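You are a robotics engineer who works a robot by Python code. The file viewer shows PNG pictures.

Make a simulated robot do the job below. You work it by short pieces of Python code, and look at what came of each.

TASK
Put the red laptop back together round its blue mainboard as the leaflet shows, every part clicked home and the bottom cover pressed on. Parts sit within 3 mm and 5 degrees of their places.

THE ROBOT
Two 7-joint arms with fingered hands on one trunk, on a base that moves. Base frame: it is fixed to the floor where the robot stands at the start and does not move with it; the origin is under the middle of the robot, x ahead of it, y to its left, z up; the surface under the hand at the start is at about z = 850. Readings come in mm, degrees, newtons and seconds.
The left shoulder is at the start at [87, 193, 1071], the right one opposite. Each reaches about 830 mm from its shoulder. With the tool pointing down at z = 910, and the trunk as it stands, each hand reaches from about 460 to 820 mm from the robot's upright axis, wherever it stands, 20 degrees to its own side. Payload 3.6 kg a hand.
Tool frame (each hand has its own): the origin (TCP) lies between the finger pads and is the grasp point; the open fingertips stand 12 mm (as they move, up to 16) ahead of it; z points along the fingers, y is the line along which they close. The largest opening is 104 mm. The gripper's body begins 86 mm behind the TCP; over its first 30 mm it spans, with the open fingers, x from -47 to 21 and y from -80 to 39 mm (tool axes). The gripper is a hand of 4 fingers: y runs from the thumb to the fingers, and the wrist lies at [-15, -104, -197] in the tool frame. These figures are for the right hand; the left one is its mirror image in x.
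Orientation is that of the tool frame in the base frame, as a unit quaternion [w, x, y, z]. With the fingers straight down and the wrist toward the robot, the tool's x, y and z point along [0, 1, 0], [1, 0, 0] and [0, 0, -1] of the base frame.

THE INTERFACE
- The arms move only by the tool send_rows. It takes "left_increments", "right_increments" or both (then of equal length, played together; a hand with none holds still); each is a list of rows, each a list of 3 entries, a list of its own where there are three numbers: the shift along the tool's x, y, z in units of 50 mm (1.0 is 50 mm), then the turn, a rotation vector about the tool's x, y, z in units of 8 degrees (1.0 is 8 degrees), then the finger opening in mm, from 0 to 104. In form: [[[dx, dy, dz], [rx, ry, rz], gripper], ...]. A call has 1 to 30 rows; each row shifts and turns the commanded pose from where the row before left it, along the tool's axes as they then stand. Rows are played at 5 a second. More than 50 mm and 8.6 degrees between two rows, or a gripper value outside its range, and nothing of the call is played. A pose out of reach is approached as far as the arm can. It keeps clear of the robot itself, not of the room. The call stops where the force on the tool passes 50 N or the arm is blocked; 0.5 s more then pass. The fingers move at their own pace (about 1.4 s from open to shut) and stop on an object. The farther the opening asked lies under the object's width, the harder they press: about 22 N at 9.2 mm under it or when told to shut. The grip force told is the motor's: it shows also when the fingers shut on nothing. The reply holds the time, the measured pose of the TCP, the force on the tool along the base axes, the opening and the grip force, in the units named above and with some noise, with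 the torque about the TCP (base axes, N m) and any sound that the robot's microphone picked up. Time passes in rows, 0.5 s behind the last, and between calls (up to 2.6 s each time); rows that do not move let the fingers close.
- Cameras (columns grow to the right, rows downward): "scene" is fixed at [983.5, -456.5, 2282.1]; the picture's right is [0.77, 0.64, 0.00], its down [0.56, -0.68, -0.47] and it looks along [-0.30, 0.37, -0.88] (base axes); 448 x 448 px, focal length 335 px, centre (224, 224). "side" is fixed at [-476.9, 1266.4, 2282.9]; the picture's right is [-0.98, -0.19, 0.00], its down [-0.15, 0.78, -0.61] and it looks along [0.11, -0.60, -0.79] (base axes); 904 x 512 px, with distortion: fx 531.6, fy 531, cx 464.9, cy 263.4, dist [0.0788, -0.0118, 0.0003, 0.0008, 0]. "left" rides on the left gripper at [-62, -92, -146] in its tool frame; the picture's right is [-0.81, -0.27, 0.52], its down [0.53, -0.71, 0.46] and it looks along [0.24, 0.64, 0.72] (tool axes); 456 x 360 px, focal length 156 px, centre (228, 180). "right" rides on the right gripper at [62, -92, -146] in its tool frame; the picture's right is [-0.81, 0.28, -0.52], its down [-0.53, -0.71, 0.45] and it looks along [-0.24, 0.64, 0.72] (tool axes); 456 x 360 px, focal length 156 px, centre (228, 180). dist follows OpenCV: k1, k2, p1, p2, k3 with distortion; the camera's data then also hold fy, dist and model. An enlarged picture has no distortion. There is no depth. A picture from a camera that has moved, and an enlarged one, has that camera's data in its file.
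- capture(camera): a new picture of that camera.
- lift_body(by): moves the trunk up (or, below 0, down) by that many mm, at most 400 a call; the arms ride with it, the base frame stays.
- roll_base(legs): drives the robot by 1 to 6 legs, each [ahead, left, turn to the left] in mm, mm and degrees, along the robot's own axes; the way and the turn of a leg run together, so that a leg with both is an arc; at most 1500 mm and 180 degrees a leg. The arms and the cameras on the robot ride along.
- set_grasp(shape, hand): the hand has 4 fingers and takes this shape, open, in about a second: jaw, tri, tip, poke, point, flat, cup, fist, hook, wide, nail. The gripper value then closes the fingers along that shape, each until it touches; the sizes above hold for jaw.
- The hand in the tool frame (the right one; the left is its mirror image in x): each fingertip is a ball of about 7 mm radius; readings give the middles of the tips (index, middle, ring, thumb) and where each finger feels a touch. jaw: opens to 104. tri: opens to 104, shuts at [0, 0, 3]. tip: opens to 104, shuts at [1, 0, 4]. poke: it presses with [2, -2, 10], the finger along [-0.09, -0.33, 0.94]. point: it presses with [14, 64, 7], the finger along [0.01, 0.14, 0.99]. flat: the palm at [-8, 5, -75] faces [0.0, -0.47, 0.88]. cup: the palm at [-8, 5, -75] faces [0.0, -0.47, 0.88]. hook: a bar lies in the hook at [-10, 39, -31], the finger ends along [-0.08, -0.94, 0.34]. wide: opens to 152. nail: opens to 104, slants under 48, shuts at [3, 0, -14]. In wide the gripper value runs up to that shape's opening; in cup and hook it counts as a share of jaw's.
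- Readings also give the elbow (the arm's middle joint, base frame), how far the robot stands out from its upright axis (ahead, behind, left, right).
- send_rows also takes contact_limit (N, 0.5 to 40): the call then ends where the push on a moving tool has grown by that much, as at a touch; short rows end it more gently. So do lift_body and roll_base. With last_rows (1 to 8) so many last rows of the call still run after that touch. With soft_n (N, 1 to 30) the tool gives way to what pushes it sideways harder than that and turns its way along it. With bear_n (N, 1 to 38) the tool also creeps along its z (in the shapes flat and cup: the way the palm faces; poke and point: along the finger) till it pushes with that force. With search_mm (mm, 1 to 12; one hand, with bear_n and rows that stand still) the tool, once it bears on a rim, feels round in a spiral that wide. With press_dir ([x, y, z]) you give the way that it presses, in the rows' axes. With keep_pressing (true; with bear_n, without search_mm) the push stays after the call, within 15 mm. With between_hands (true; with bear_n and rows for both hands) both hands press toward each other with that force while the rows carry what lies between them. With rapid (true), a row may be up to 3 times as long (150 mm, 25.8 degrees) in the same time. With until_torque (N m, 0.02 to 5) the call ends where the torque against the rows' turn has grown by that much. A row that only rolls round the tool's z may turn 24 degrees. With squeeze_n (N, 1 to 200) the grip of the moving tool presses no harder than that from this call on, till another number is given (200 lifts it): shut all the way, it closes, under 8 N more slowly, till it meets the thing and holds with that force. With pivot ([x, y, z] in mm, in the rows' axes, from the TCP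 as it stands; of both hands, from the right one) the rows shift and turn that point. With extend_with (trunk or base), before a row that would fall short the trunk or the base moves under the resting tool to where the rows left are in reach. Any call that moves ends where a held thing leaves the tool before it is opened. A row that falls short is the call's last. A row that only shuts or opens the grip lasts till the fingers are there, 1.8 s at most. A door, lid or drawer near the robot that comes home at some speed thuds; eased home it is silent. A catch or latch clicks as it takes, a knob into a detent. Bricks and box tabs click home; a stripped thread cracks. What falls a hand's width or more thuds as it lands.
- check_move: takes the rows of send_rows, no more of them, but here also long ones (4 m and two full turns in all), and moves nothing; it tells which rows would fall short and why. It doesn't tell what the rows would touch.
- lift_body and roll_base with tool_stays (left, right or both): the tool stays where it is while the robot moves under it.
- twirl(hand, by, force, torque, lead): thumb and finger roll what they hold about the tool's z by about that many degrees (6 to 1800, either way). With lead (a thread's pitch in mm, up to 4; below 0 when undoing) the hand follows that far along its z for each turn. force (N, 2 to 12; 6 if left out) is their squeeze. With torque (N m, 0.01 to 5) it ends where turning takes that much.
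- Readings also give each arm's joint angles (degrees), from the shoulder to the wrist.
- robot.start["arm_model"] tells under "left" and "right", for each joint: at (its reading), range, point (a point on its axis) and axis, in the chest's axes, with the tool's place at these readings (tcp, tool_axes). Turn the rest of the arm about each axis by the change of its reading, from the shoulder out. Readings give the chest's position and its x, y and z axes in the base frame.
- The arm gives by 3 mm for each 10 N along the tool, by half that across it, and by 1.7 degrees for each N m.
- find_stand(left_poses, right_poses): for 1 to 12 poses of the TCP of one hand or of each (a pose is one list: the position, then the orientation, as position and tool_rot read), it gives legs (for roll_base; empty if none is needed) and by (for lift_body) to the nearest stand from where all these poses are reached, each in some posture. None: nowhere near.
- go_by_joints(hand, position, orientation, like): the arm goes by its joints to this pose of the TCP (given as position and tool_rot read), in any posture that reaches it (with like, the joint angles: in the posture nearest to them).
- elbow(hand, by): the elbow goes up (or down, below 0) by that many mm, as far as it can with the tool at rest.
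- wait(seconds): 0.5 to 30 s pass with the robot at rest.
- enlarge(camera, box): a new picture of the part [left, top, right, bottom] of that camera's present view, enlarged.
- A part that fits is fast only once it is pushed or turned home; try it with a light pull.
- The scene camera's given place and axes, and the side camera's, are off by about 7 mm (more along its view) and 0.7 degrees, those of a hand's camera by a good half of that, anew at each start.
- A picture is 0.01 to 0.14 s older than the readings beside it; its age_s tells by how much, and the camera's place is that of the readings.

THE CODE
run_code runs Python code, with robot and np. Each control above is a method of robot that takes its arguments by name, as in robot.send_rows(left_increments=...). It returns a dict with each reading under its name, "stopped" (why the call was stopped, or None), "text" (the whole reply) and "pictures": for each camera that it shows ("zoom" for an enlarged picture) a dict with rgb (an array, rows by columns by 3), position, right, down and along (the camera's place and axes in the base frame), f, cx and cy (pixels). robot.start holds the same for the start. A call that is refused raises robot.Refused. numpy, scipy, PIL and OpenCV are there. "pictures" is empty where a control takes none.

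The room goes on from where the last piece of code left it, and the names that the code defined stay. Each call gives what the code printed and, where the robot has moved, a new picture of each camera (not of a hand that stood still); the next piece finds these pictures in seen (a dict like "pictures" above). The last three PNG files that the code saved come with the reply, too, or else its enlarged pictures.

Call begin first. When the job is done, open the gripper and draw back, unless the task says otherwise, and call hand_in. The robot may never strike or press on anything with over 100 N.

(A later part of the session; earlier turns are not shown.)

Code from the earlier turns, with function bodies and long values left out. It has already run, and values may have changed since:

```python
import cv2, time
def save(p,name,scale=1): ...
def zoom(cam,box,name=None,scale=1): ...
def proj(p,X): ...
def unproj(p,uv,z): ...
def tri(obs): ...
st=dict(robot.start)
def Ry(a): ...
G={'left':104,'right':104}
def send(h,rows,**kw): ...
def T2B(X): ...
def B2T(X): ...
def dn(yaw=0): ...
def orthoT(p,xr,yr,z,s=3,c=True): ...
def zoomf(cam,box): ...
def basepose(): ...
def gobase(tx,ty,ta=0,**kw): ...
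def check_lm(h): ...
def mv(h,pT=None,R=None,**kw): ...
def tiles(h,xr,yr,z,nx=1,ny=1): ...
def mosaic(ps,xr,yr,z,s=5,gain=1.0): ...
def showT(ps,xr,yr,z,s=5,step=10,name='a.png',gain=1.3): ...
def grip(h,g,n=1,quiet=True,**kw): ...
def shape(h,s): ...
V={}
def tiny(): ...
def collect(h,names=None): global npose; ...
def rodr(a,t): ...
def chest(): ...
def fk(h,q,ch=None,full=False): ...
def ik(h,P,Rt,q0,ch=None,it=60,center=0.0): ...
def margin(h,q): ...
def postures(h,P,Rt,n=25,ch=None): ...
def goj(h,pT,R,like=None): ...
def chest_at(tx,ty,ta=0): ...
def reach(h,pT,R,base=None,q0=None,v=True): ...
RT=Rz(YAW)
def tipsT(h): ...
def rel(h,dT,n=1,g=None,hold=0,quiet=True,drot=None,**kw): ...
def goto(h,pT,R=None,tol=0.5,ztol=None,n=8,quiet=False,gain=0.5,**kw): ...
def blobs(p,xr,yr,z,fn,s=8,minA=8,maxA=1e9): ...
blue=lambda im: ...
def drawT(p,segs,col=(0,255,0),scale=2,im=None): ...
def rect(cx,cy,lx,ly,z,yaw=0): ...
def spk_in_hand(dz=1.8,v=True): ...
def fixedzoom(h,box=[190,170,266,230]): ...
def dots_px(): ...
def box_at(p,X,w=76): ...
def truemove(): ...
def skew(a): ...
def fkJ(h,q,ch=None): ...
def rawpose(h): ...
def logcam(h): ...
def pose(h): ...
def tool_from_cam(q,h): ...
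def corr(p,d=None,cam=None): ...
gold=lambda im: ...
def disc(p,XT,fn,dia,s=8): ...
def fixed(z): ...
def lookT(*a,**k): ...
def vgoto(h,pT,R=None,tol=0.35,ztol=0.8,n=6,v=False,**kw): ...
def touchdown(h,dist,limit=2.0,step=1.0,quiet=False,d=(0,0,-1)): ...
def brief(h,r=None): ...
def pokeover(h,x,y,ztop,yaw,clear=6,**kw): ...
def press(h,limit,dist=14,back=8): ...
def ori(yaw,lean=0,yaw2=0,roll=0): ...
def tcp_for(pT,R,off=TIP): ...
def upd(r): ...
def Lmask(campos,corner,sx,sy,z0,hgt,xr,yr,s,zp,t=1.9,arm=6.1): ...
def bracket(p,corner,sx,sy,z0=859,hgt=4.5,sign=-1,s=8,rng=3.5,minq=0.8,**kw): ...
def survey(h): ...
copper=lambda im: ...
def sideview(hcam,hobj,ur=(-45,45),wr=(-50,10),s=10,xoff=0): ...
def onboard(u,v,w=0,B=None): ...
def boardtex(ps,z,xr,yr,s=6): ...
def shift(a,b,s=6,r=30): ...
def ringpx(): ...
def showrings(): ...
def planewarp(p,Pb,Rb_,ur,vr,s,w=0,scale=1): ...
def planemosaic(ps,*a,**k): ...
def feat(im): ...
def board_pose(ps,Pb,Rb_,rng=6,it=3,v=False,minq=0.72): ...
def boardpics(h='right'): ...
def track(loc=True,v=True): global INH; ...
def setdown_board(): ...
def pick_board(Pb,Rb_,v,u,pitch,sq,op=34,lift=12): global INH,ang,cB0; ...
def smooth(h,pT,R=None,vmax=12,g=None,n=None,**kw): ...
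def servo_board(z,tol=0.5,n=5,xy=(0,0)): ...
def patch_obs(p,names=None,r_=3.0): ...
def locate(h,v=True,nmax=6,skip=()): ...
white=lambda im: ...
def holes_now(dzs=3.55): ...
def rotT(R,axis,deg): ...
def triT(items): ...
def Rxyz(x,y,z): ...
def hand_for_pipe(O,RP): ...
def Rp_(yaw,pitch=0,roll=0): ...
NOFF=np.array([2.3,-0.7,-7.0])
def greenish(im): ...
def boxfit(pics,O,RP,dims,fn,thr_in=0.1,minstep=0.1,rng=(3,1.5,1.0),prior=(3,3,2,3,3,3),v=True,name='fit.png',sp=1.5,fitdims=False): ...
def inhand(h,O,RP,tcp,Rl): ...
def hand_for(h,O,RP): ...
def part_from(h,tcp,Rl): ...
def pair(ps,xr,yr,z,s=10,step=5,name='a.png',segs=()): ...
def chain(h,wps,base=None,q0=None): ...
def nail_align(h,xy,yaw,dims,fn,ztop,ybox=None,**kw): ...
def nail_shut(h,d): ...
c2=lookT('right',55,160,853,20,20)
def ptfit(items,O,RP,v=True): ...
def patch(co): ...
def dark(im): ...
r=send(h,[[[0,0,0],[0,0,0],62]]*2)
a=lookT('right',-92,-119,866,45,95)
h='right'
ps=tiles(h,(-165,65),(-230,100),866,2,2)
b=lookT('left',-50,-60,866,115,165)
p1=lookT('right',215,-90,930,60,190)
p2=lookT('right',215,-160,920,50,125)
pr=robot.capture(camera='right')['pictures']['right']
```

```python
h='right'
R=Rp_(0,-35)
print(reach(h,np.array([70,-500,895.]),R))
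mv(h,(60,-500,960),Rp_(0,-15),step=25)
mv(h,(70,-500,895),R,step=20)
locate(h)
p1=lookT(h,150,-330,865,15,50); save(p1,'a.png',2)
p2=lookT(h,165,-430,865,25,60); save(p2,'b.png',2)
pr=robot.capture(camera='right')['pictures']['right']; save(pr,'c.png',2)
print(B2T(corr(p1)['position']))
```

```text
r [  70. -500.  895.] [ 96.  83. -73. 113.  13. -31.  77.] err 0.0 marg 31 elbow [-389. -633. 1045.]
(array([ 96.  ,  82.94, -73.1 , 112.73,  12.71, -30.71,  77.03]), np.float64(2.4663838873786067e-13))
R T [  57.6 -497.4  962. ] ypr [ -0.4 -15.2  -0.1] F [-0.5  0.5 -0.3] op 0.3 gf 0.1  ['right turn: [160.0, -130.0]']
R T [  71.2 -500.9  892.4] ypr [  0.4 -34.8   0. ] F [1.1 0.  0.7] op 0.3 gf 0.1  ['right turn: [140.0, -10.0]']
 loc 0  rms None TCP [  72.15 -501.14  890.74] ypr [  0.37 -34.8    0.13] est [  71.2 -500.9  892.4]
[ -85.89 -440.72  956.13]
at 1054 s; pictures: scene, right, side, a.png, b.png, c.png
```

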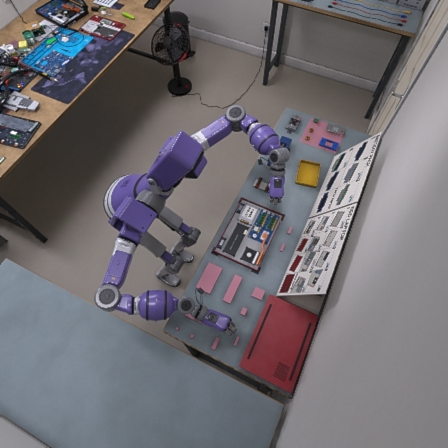

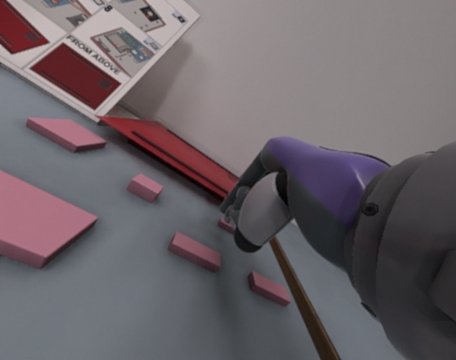

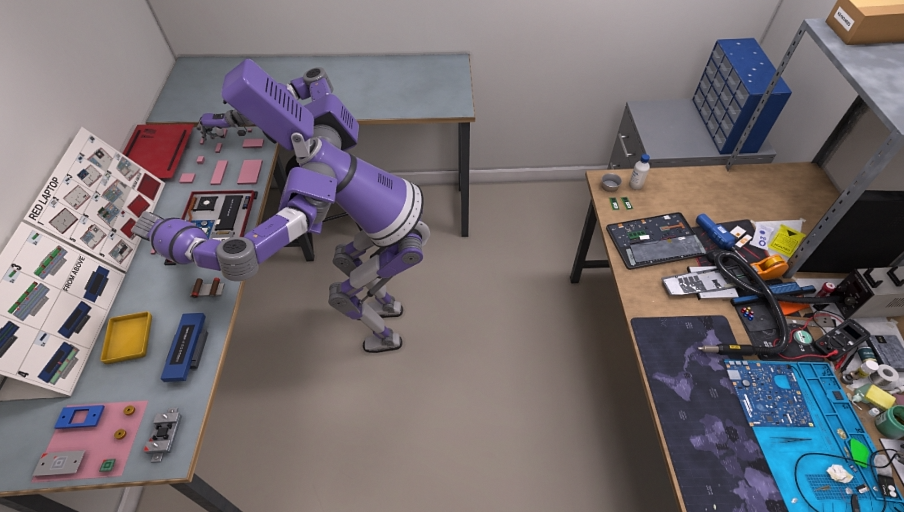

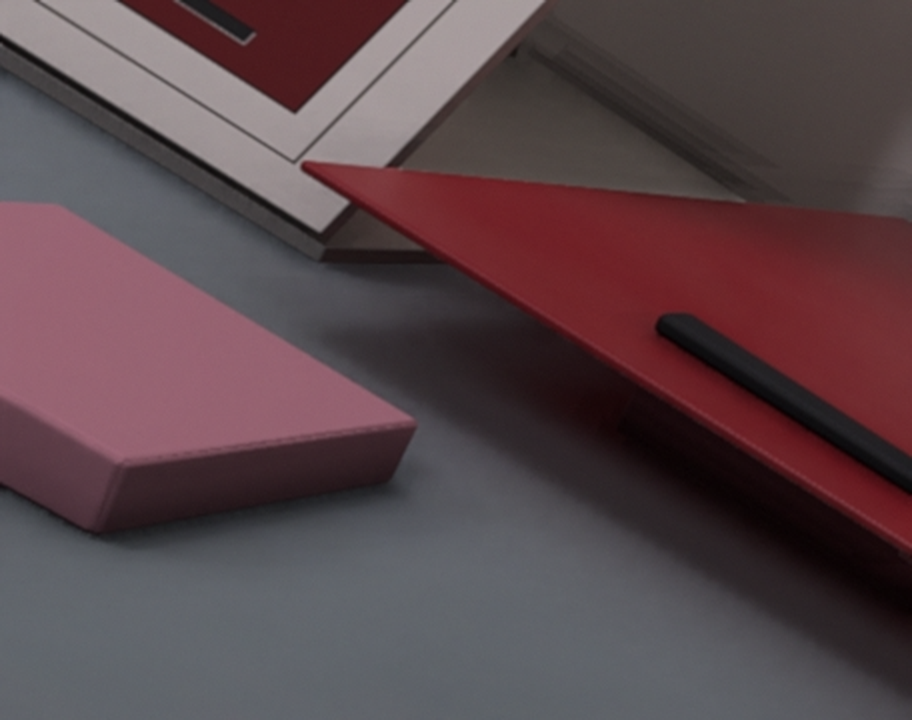

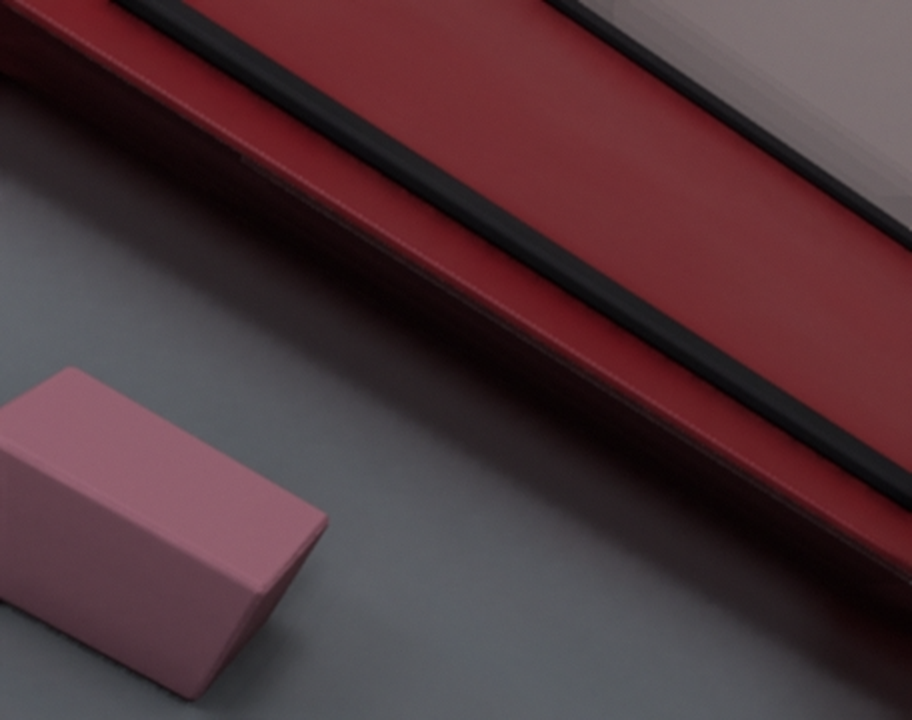

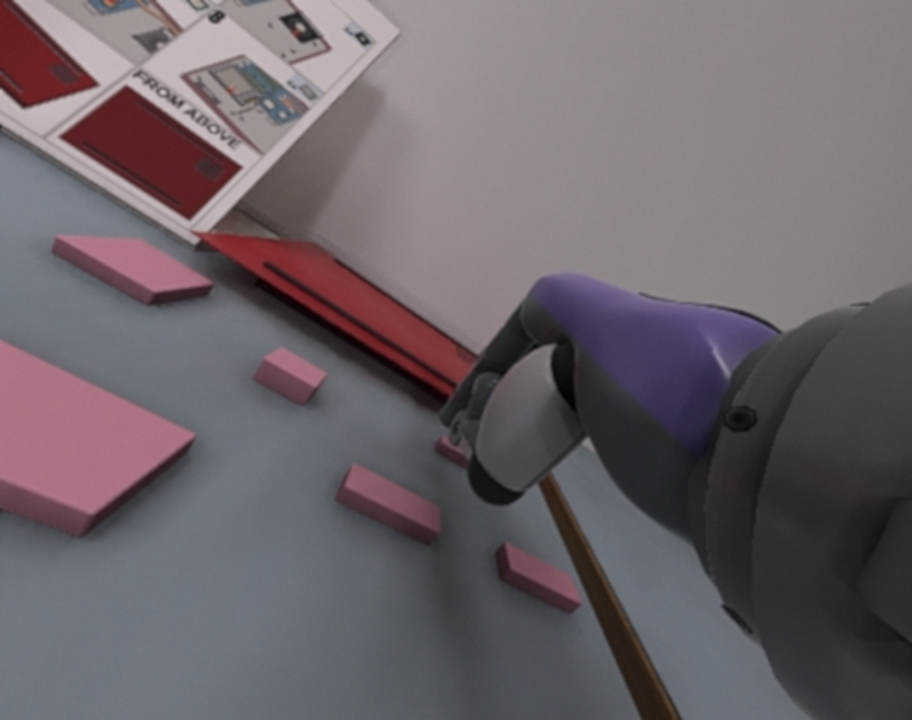

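```python
h='right'
def vplane(p_,x0,yr,zr,s=10,gain=2.5,name='v.png',step=5,ret=False):
    c=corr(p_); ys=np.arange(yr[1],yr[0],-1/s); zs=np.arange(zr[1],zr[0],-1/s)
    Y,Z=np.meshgrid(ys,zs); P=np.stack([np.full_like(Y,x0),Y,Z],-1).reshape(-1,3)
    PB=P@RT.T+T2B([0,0,0]); uv=proj(c,PB).reshape(*Y.shape,2).astype(np.float32)-0.5
    im=cv2.remap(p_['rgb'],uv[...,0],uv[...,1],cv2.INTER_CUBIC); im=(255*np.clip(im/255.*gain,0,1)**0.7).astype(np.uint8)
    for z in range(int(np.ceil(zr[0]/step))*step,int(zr[1]),step):
        r=int((zr[1]-z)*s); cv2.putText(im,str(z),(0,r+4),0,0.4,(255,255,0),1)
        for y in range(int(np.ceil(yr[0]/10))*10,int(yr[1]),10): cv2.drawMarker(im,(int((yr[1]-y)*s),r),(255,255,0),cv2.MARKER_CROSS,4,1)
    for y in range(int(np.ceil(yr[0]/10))*10,int(yr[1]),10): cv2.putText(im,str(y),(int((yr[1]-y)*s)-15,12),0,0.4,(255,255,0),1)
    if ret: return im
    from PIL import Image; Image.fromarray(im).save(name)
low1,low2=p1,p2
mv(h,(110,-400,950),Rp_(-10,0),step=25)
locate(h)
top1=lookT(h,165,-325,868,30,45)
print(B2T(corr(top1)['position']))
pair([low1,top1],(135,200),(-360,-275),868,s=10,step=5)
vplane(low1,150,(-380,-280),(835,885),s=12,name='v.png')
vplane(low2,150,(-480,-370),(835,885),s=12,name='w.png')
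```

```text
R T [ 110.3 -400.4  952.4] ypr [-10.3  -0.1   0.1] F [-0.1 -0.5 -0.4] op 0.3 gf 0.0  ['right turn: [100.0, -90.0]']
 loc 0  rms None TCP [ 109.63 -400.04  952.34] ypr [-10.13  -0.08   0.08] est [ 110.3 -400.4  952.4]
[  29.55 -323.19 1095.82]
at 1056 s; pictures: scene, right, side, a.png, v.png, w.png
```

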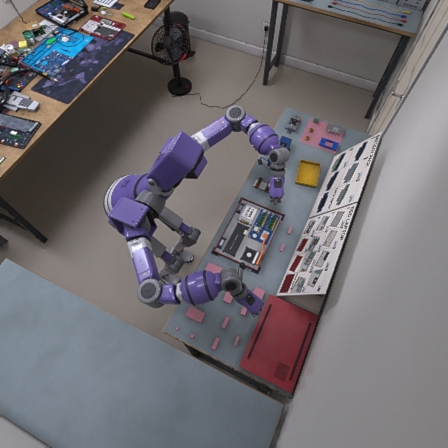

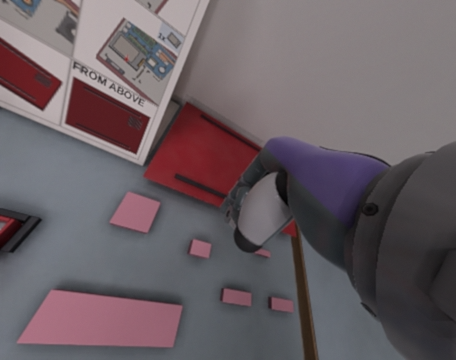

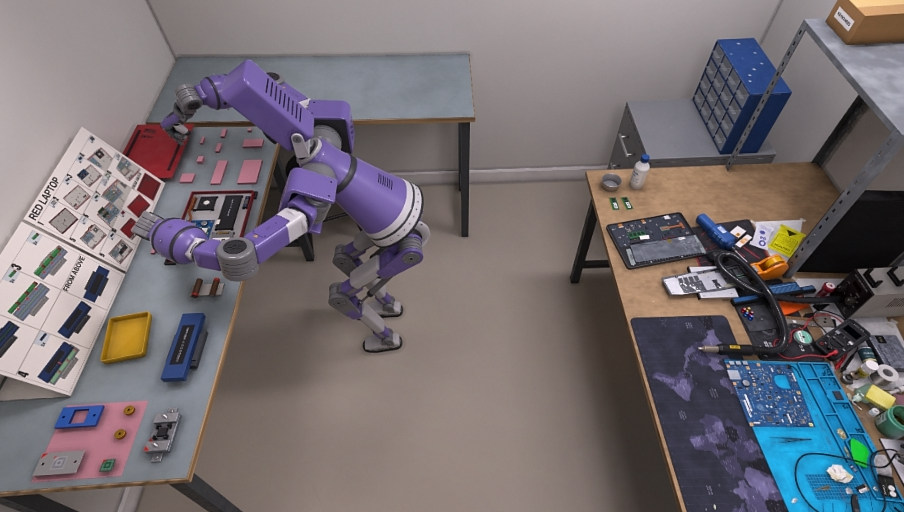

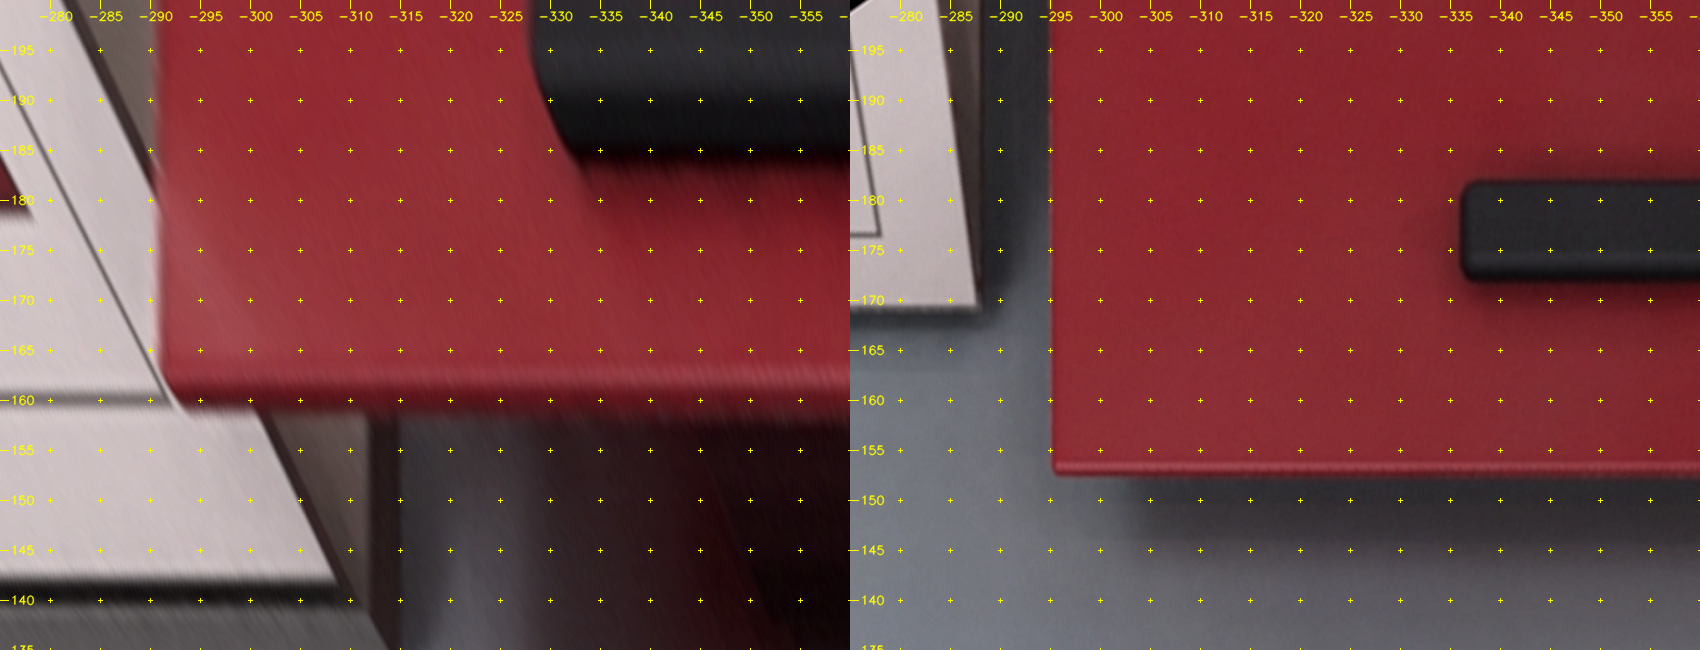

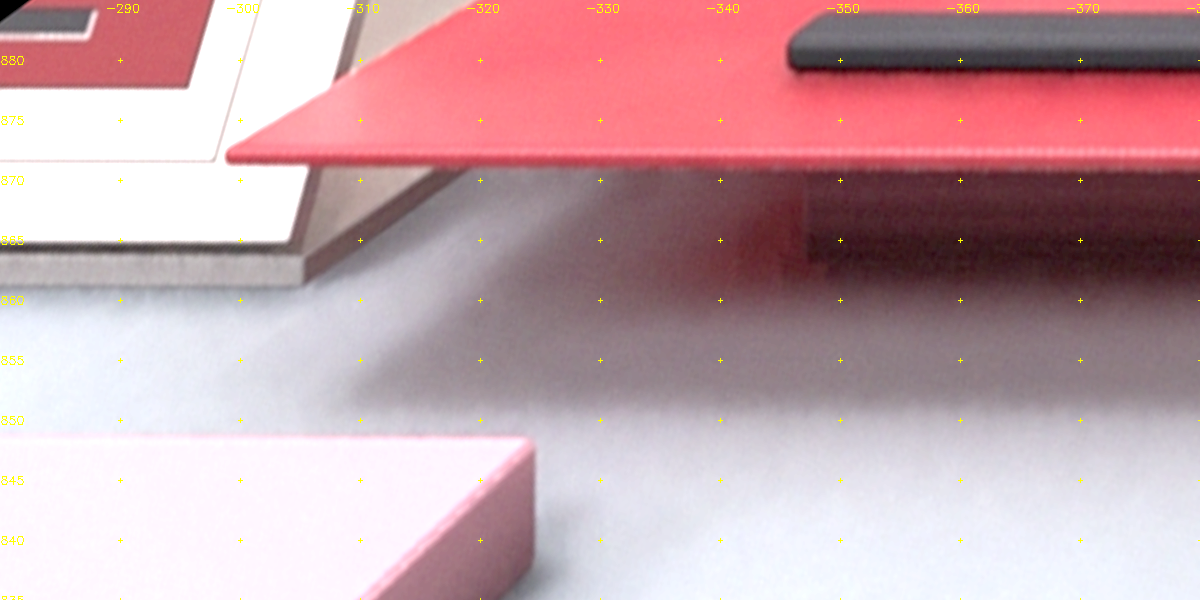

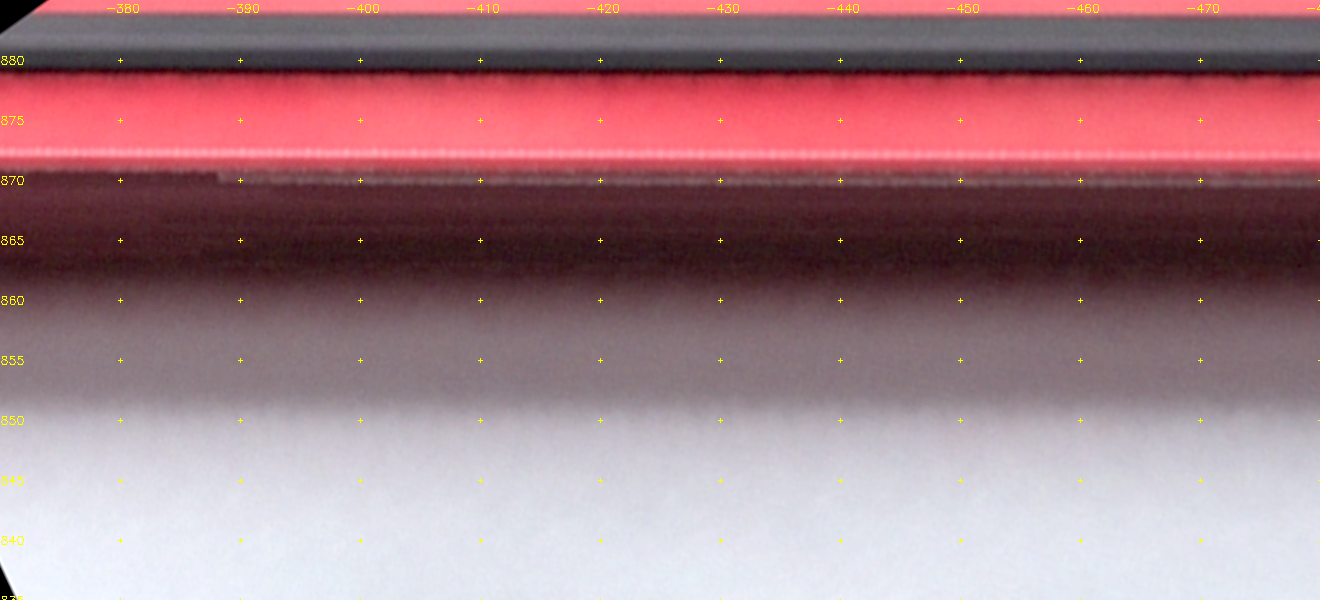

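```python
h='right'
mv(h,(150,-690,930),Rp_(70,-25),step=30)
print(st['right_joint angles'])
pr=robot.capture(camera='right')['pictures']['right']; save(pr,'c.png',2)
p3=lookT(h,230,-616,865,80,15); save(p3,'b.png',2)
print(B2T(corr(p3)['position']))
z=fixedzoom.__code__.co_varnames[:fixedzoom.__code__.co_argcount]; print(z)
ps=zoom('side',[230,90,490,290]); save(ps,'a.png',1)
```

```text
R T [ 133.3 -569.9  939.4] ypr [ 36.6 -15.2   4.7] F [0.4 0.3 0.4] op 0.3 gf 0.1  ['right hand out of reach, approached as far as the arm can: row 8 (row 8: the arm is stretched; short by 22.0 mm and 6.0 degrees)', 'right turn: [0.0, 0.0]']
[123.6, 42.6, -58.7, 13.8, 109.6, -79.7, -67.7]
[   1.45 -605.96 1056.79]
('h', 'box')
at 1058 s; pictures: scene, right, side, c.png, b.png, a.png
```

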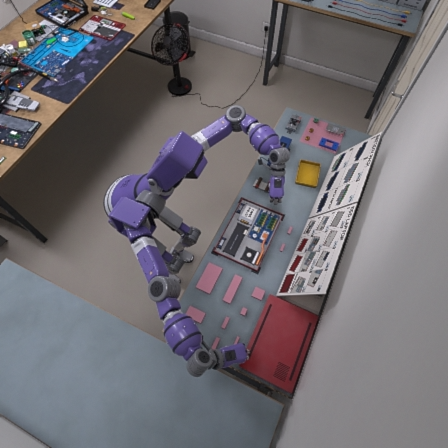

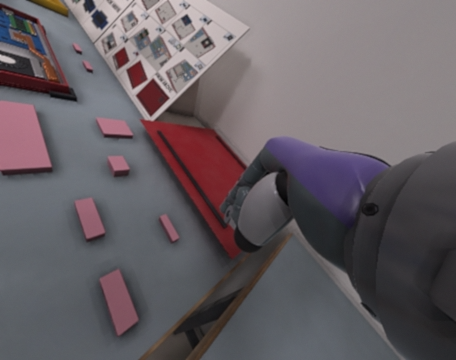

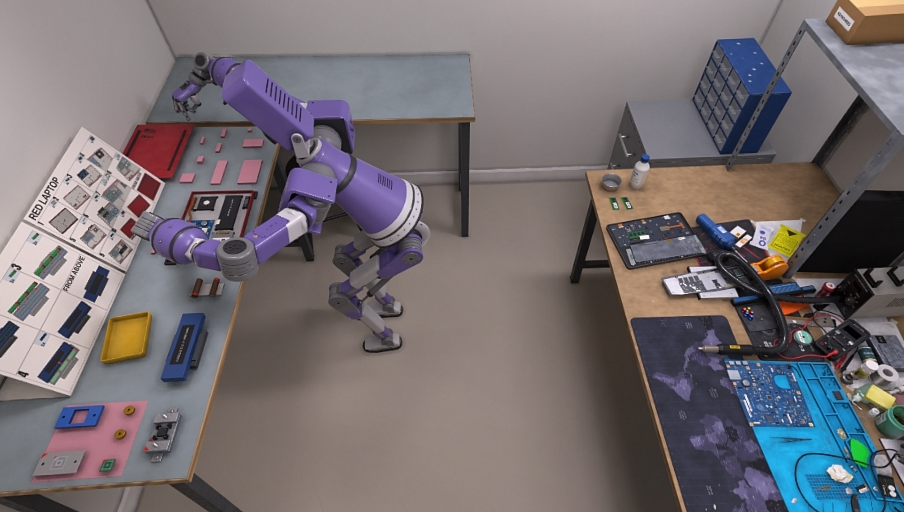

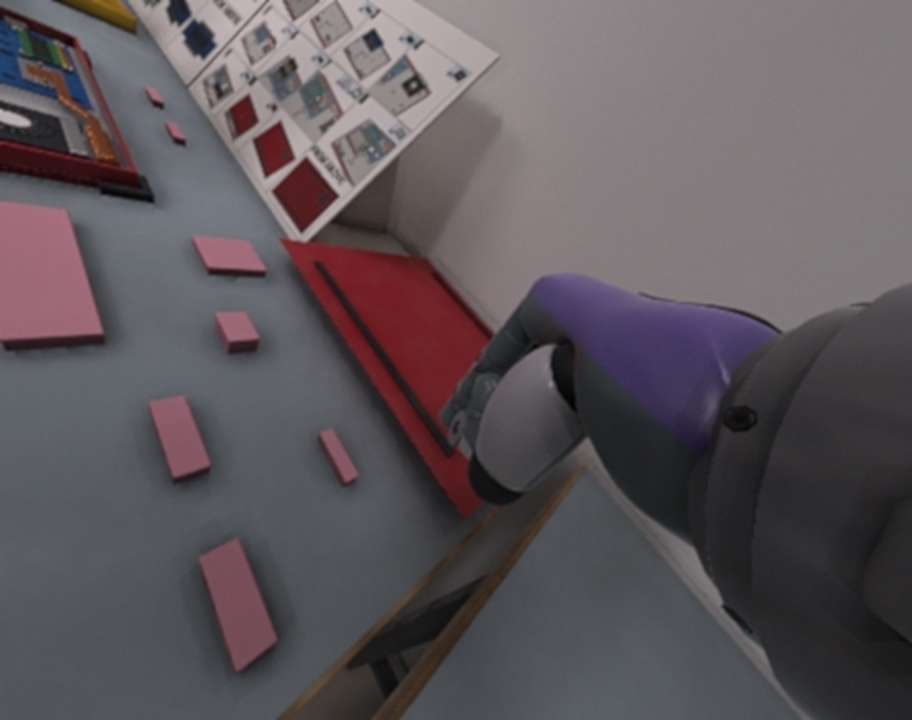

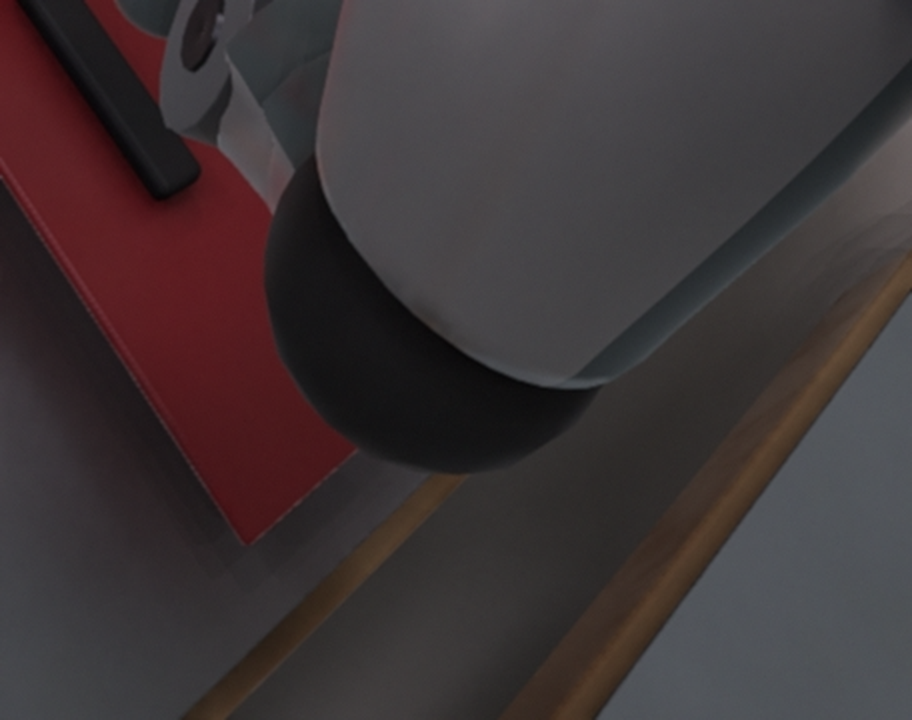

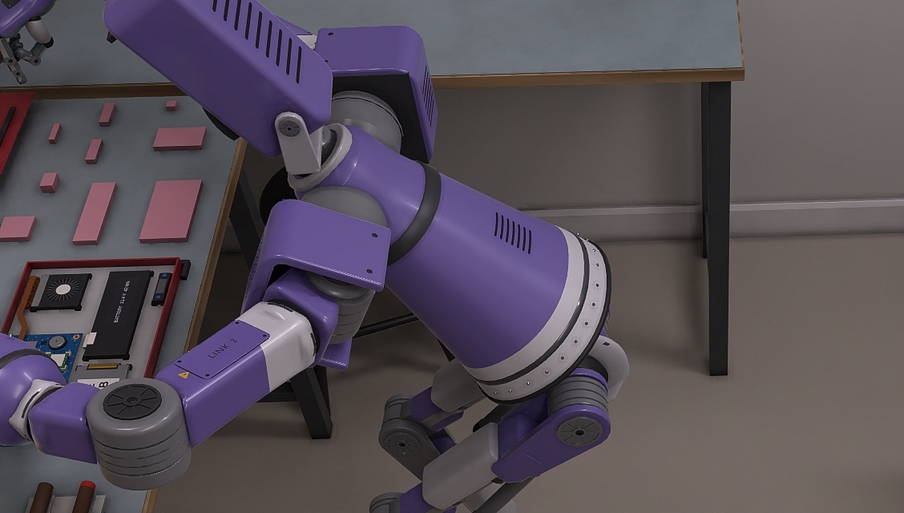

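```python
h='right'
pA=lookT(h,350,-670,850,60,60)
mv(h,(0,-520,990),dn(20),step=30)
pB=lookT(h,350,-670,850,60,60)
mv(h,(-150,-560,1000),dn(-20),step=30)
p1=robot.capture(camera='right')['pictures']['right']
mv(h,(-200,-480,1050),dn(-20),step=30)
p2=robot.capture(camera='right')['pictures']['right']
from PIL import Image
Image.fromarray(np.hstack([cv2.resize(p['rgb'],None,fx=2,fy=2,interpolation=cv2.INTER_CUBIC) for p in (p1,p2)])).save('a.png')
Image.fromarray(np.hstack([cv2.resize(p['rgb'],None,fx=2,fy=2,interpolation=cv2.INTER_CUBIC) for p in (pA,pB)])).save('b.png')
```

```text
R T [   2.  -520.7  989.8] ypr [20.  -0.1 -0.6] F [-0.3 -0.  -0.3] op 0.3 gf 0.0  ['right turn: [170.0, -80.0]']
R T [-151.7 -561.4  998.9] ypr [-20.4   0.    0.1] F [ 0.1 -0.1 -0.2] op 0.3 gf 0.0  ['right turn: [40.0, -120.0]']
R T [-199.4 -480.2 1051.3] ypr [-20.    0.1  -0.1] F [ 0.3  0.4 -0.4] op 0.3 gf 0.0  ['right turn: [10.0, -130.0]']
at 1063 s; pictures: scene, right, side, a.png, b.png
```

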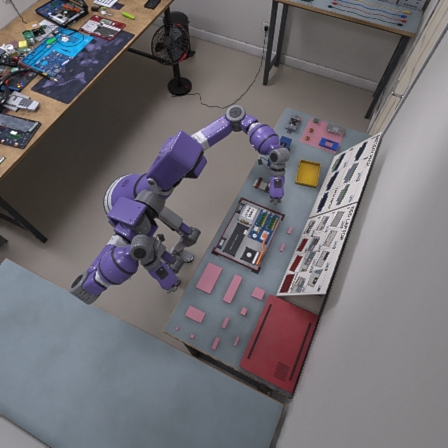

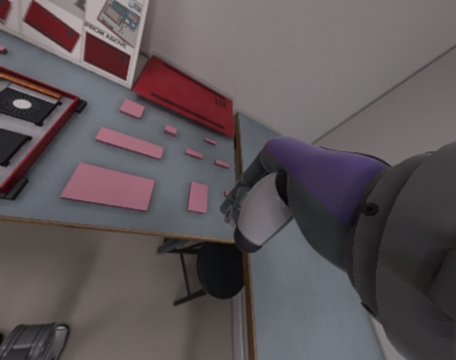

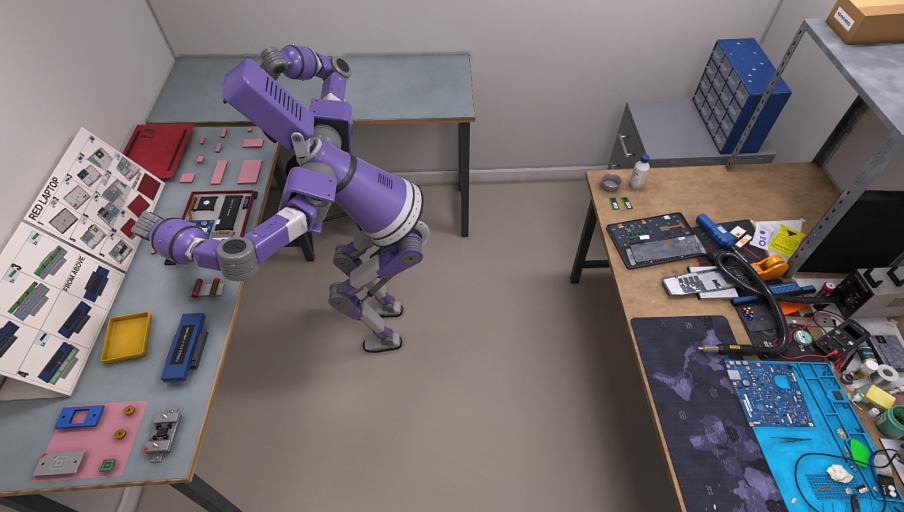

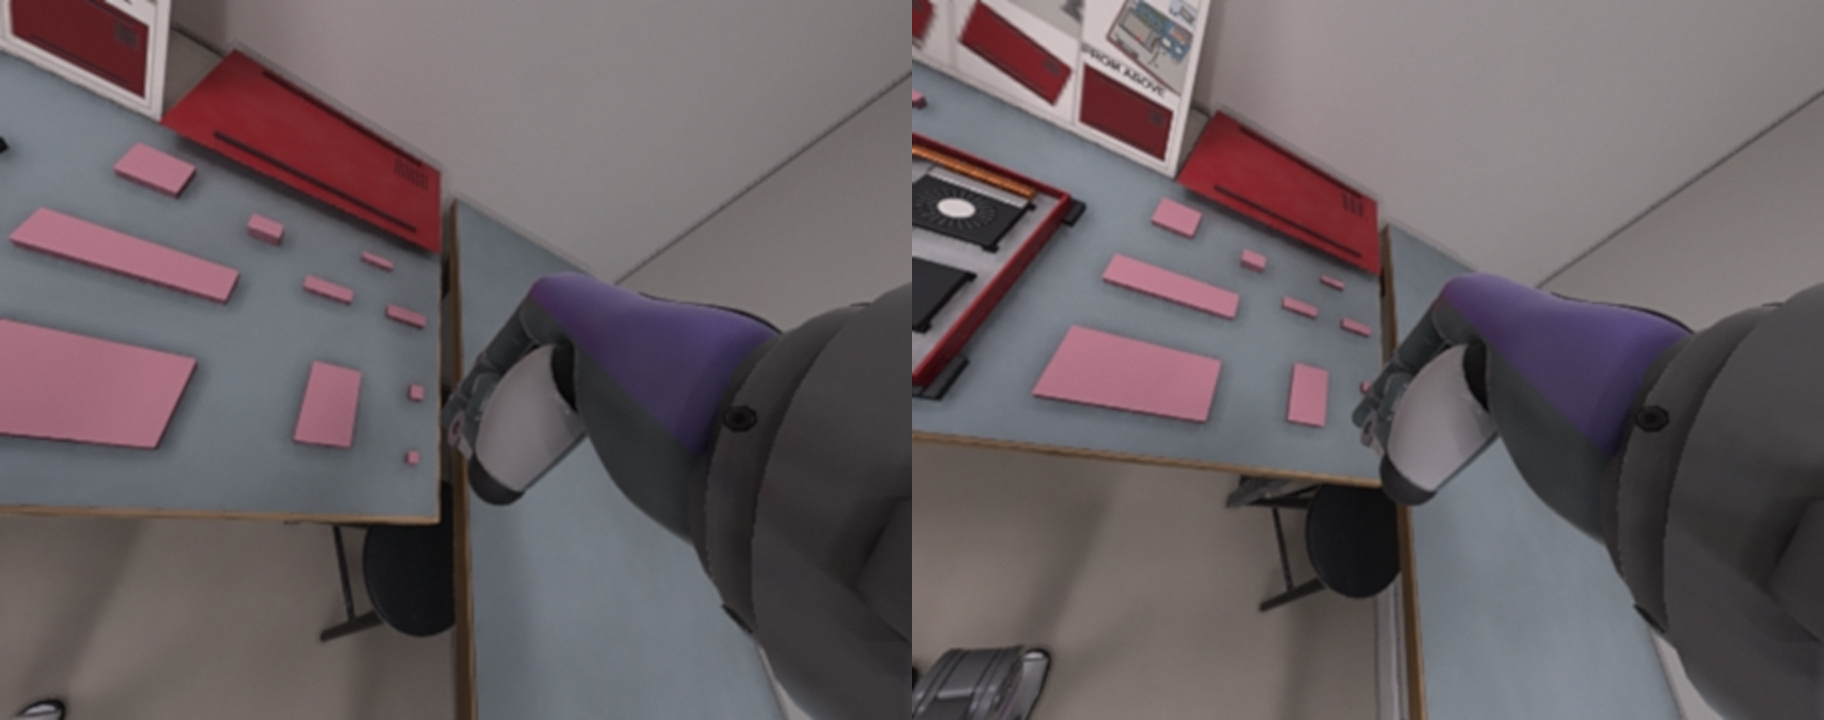

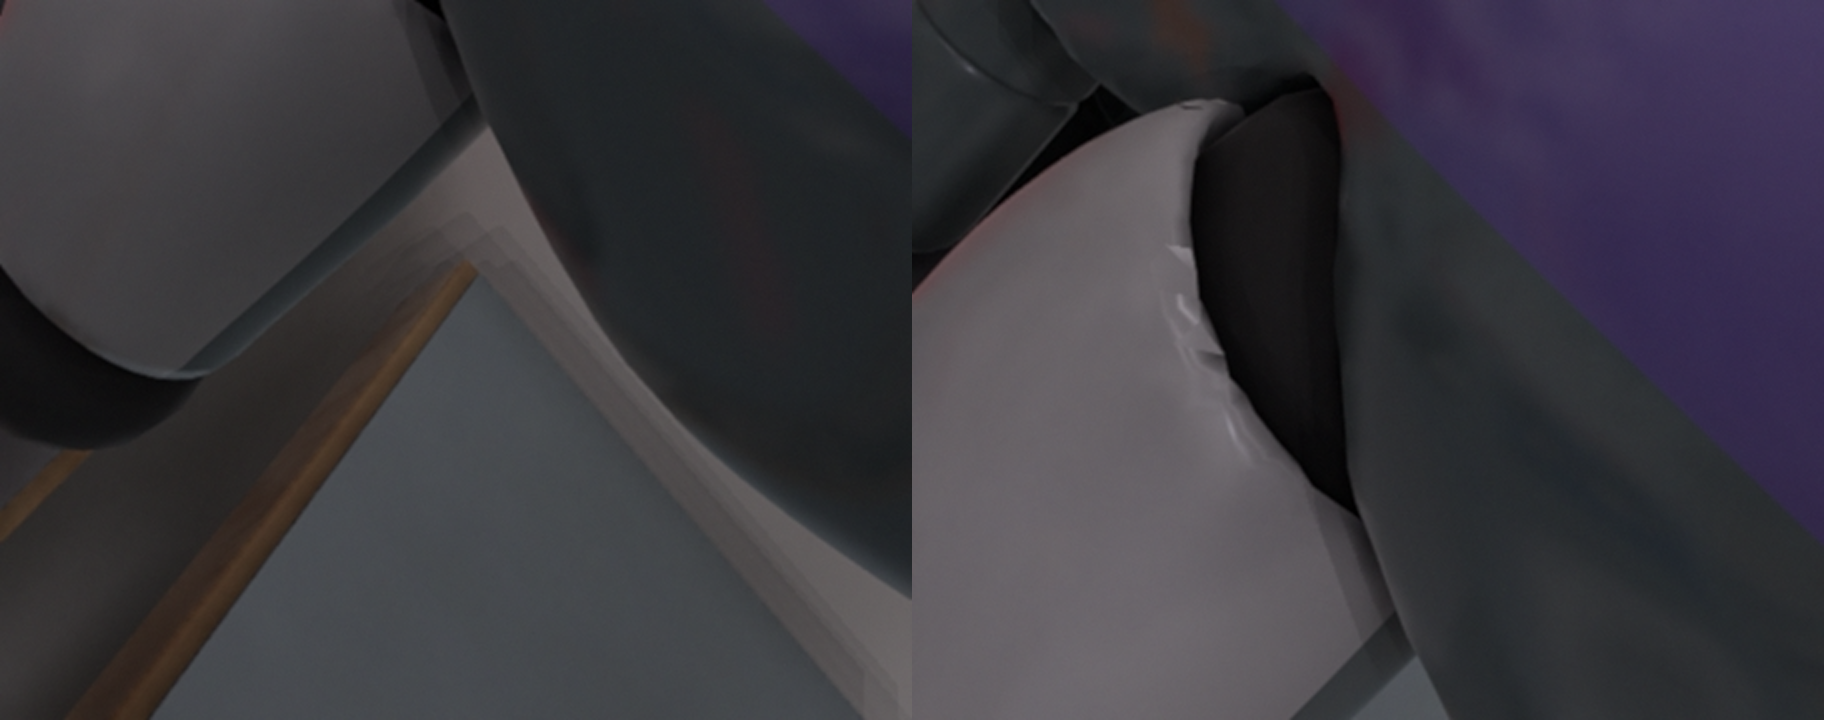

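```python
c1,c2,cA=corr(p1),corr(p2),corr(pA)
def T2(u,v): 
    X,e=tri([(c1,np.array(u)/2),(c2,(np.array(v)-[912,0])/2)]); return B2T(X),np.round(e,1)
print('table2 corner',B2T(tri([(c1,np.array([457,200])/2),(c2,np.array([1389-912,226])/2),(cA,np.array([476,268])/2)])[0]))
print('stool foot',T2((322,638),(1262,607)), B2T(unproj(c2,np.array([1262-912,607])/2,0)))
print('stool foot2',B2T(unproj(c2,np.array([1232-912,500])/2,0)))
print('seat left',T2((364,570),(1307,535)))
print('seat near',T2((425,636),(1360,597)))
print('ring',T2((353,622),(1291,594)))
print('knee R',B2T(unproj(c2,np.array([1045-912,660])/2,450)))
print(st['stands out'], basepose())
tiny()
```

```text
Traceback (most recent call last):
  File "code169", line 1, in <module>
    c1,c2,cA=corr(p1),corr(p2),corr(pA)
             ~~~~^^^^
  File "code33", line 19, in corr
    return _corr0(p,d,cam)
  File "code10", line 5, in corr
    if d is None: d=CAL[cam or p['cam']]
                               ~^^^^^^^
KeyError: 'cam'
at 1063 s; pictures: none, as the robot has not moved
```

```python
p1['cam']='right'; p2['cam']='right'
c1,c2,cA=corr(p1),corr(p2),corr(pA)
def T2(u,v): 
    X,e=tri([(c1,np.array(u)/2),(c2,(np.array(v)-[912,0])/2)]); return B2T(X),np.round(e,1)
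print('table2 corner',B2T(tri([(c1,np.array([457,200])/2),(c2,np.array([1389-912,226])/2),(cA,np.array([476,268])/2)])[0]))
print('stool foot',T2((322,638),(1262,607)), B2T(unproj(c2,np.array([1262-912,607])/2,0)))
print('table foot',B2T(unproj(c2,np.array([1232-912,500])/2,0)))
print('seat left',T2((364,570),(1307,535)))
print('seat near',T2((425,636),(1360,597)))
print('ring',T2((353,622),(1291,594)))
print('foot R',B2T(unproj(c2,np.array([1045-912,660])/2,0)), 'knee',B2T(unproj(c2,np.array([1000-912,660])/2,450)))
print(st['stands out'], basepose())
tiny()
```

```text
table2 corner [ 353.7  -662.66  849.28]
stool foot (array([-405.75, -721.15,   45.4 ]), array([0.2, 0.2])) [-411.15 -734.11    0.  ]
table foot [-120.34 -587.03    0.  ]
seat left (array([-241.07, -670.89,  489.76]), array([4.1, 4.1]))
seat near (array([-353.7 , -815.7 ,  454.47]), array([0.6, 0.6]))
ring (array([-370.48, -775.14,  126.04]), array([2., 2.]))
foot R [-471.19 -257.71    0.  ] knee [-387.96 -259.34  450.  ]
[586.0, 284.0, 528.0, 574.0] (array([-544.95, -132.64]), 0.049999999999998934)
at 1063 s; pictures: t.png
```

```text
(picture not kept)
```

```python
h='right'
mv(h,(-80,-350,1000),dn(0),step=30)
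gobase(-450,-340,0)
shape(h,'nail'); G[h]=15; grip(h,15,2)
R=Rp_(0,-1.5)
tp=tcp_for(np.array([173.7,-456,872]),R,NOFF); print(tp)
mv(h,tp+[-20,0,60],R,step=25)
goto(h,tp+[0,0,10],R,n=3)
mv('left',(40,-190,930),Rp_(-50,-15),step=25)
print(st['right_joint angles'],st['left_joint angles'])
tcp,Rl=locate(h); locate('left')
a=lookT(h,170,-440,873,30,40); b=lookT('left',174,-456,875,50,50)
pair([a],(140,205),(-490,-400),874,s=10,step=5)
save(b,'l.png',2)
```

```text
R T [ -79.4 -347.5 1000.6] ypr [0.  0.  0.2] F [-1.1  0.2 -0.8] op 0.3 gf 0.0  ['right turn: [120.0, -210.0]']
base (array([-449.21, -339.6 ]), 0.25) None [] [586.0, 284.0, 528.0, 539.0]
[ 174.58 -458.3   865.02]
R T [ 154.1 -457.8  925.7] ypr [-0.1 -1.4 -0.2] F [-0.2 -0.1 -0.1] op 14.1 gf 0.0  ['right turn: [130.0, -140.0]']
it 2 R T [ 174.6 -458.6  874.6] ypr [-0.  -1.6 -0.1] F [ 0.  -0.4  0. ] op 14.1 gf 0.0  ['right turn: [120.0, -120.0]']
L T [  40.6 -189.6  928.7] ypr [-50.  -15.1   0.3] F [ 0.2 -0.6  0.3] op 0.0 gf 0.1  ['left turn: [0.0, 0.0]']
[110.8, 38.6, -72.4, 100.3, 48.1, -80.6, 59.2] [-24.4, 109.0, 58.5, 125.6, 94.8, -31.0, 2.5]
 loc 0  rms None TCP [ 175.48 -458.75  873.83] ypr [-0.02 -1.62 -0.15] est [ 174.7 -459.1  874.6]
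 loc 0 HUB rms 0.08 TCP [  40.8  -189.31  926.98] ypr [-49.96 -15.     0.25] est [  40.6 -189.6  928.7]
at 1077 s; pictures: scene, right, left, side, a.png, l.png
```

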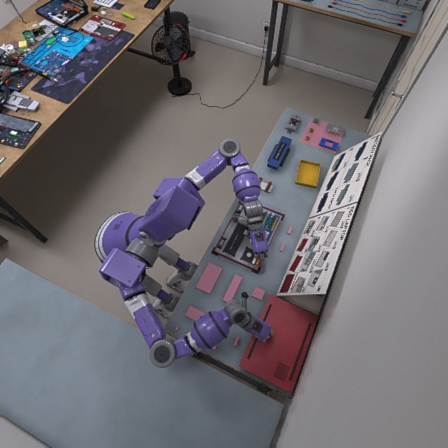

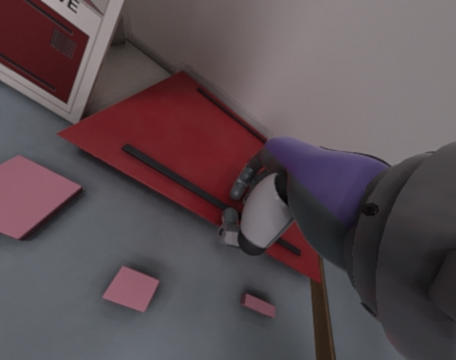

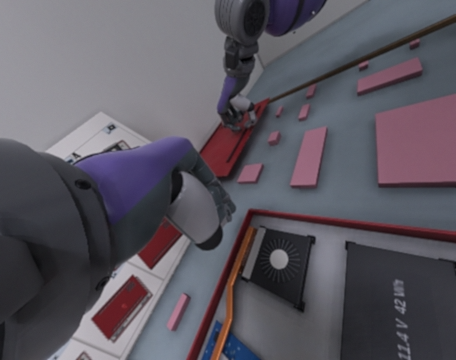

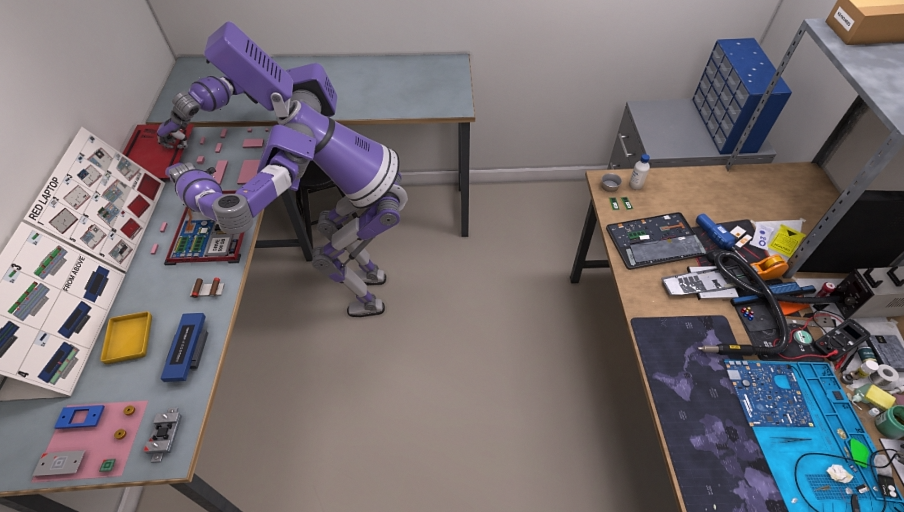

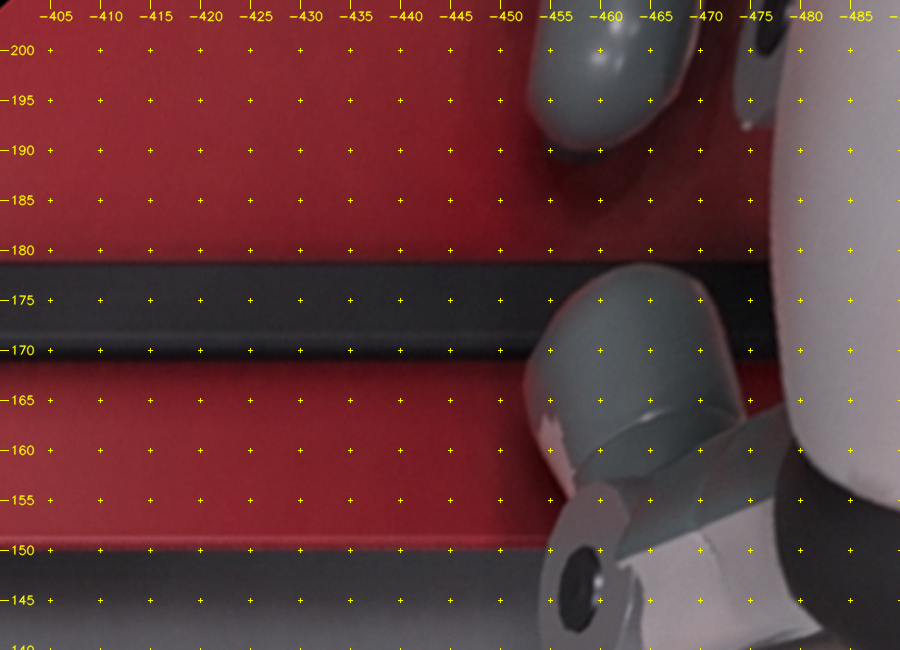

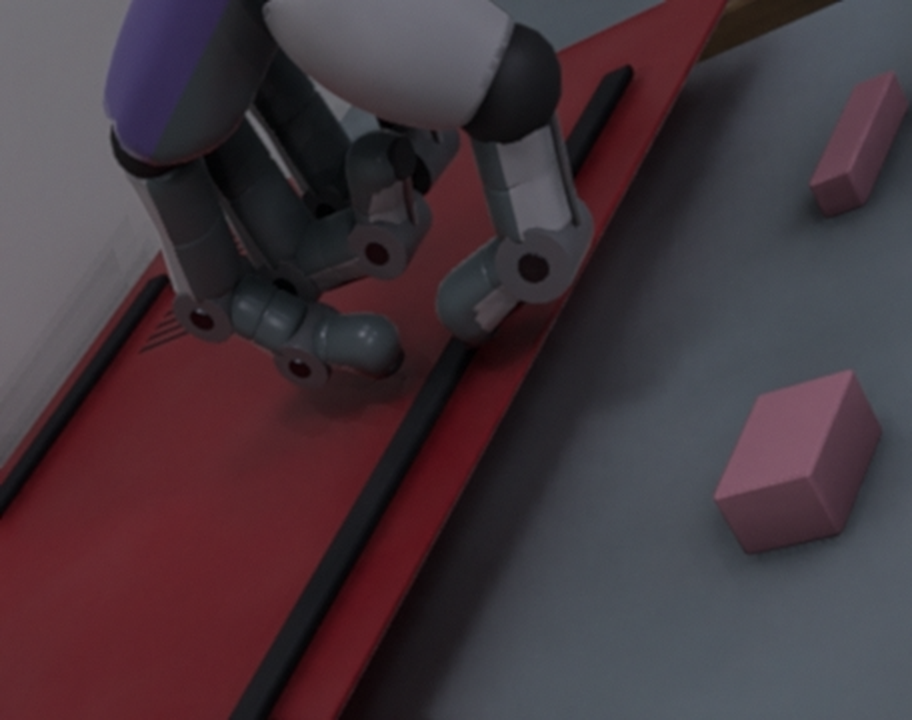

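```python
import inspect
print(pose('right'),pose('left'),G)
```

```text
(array([ 940.48, -174.22,  874.58]), array([[-0.22,  0.97,  0.03],
       [ 0.97,  0.22,  0.  ],
       [-0.  ,  0.03, -1.  ]])) (array([748.97,  57.98, 928.65]), array([[ 0.6 ,  0.77,  0.21],
       [ 0.8 , -0.58, -0.15],
       [ 0.01,  0.26, -0.97]])) {'left': 0.0, 'right': 15.0}
at 1077 s; pictures: none, as the robot has not moved
```

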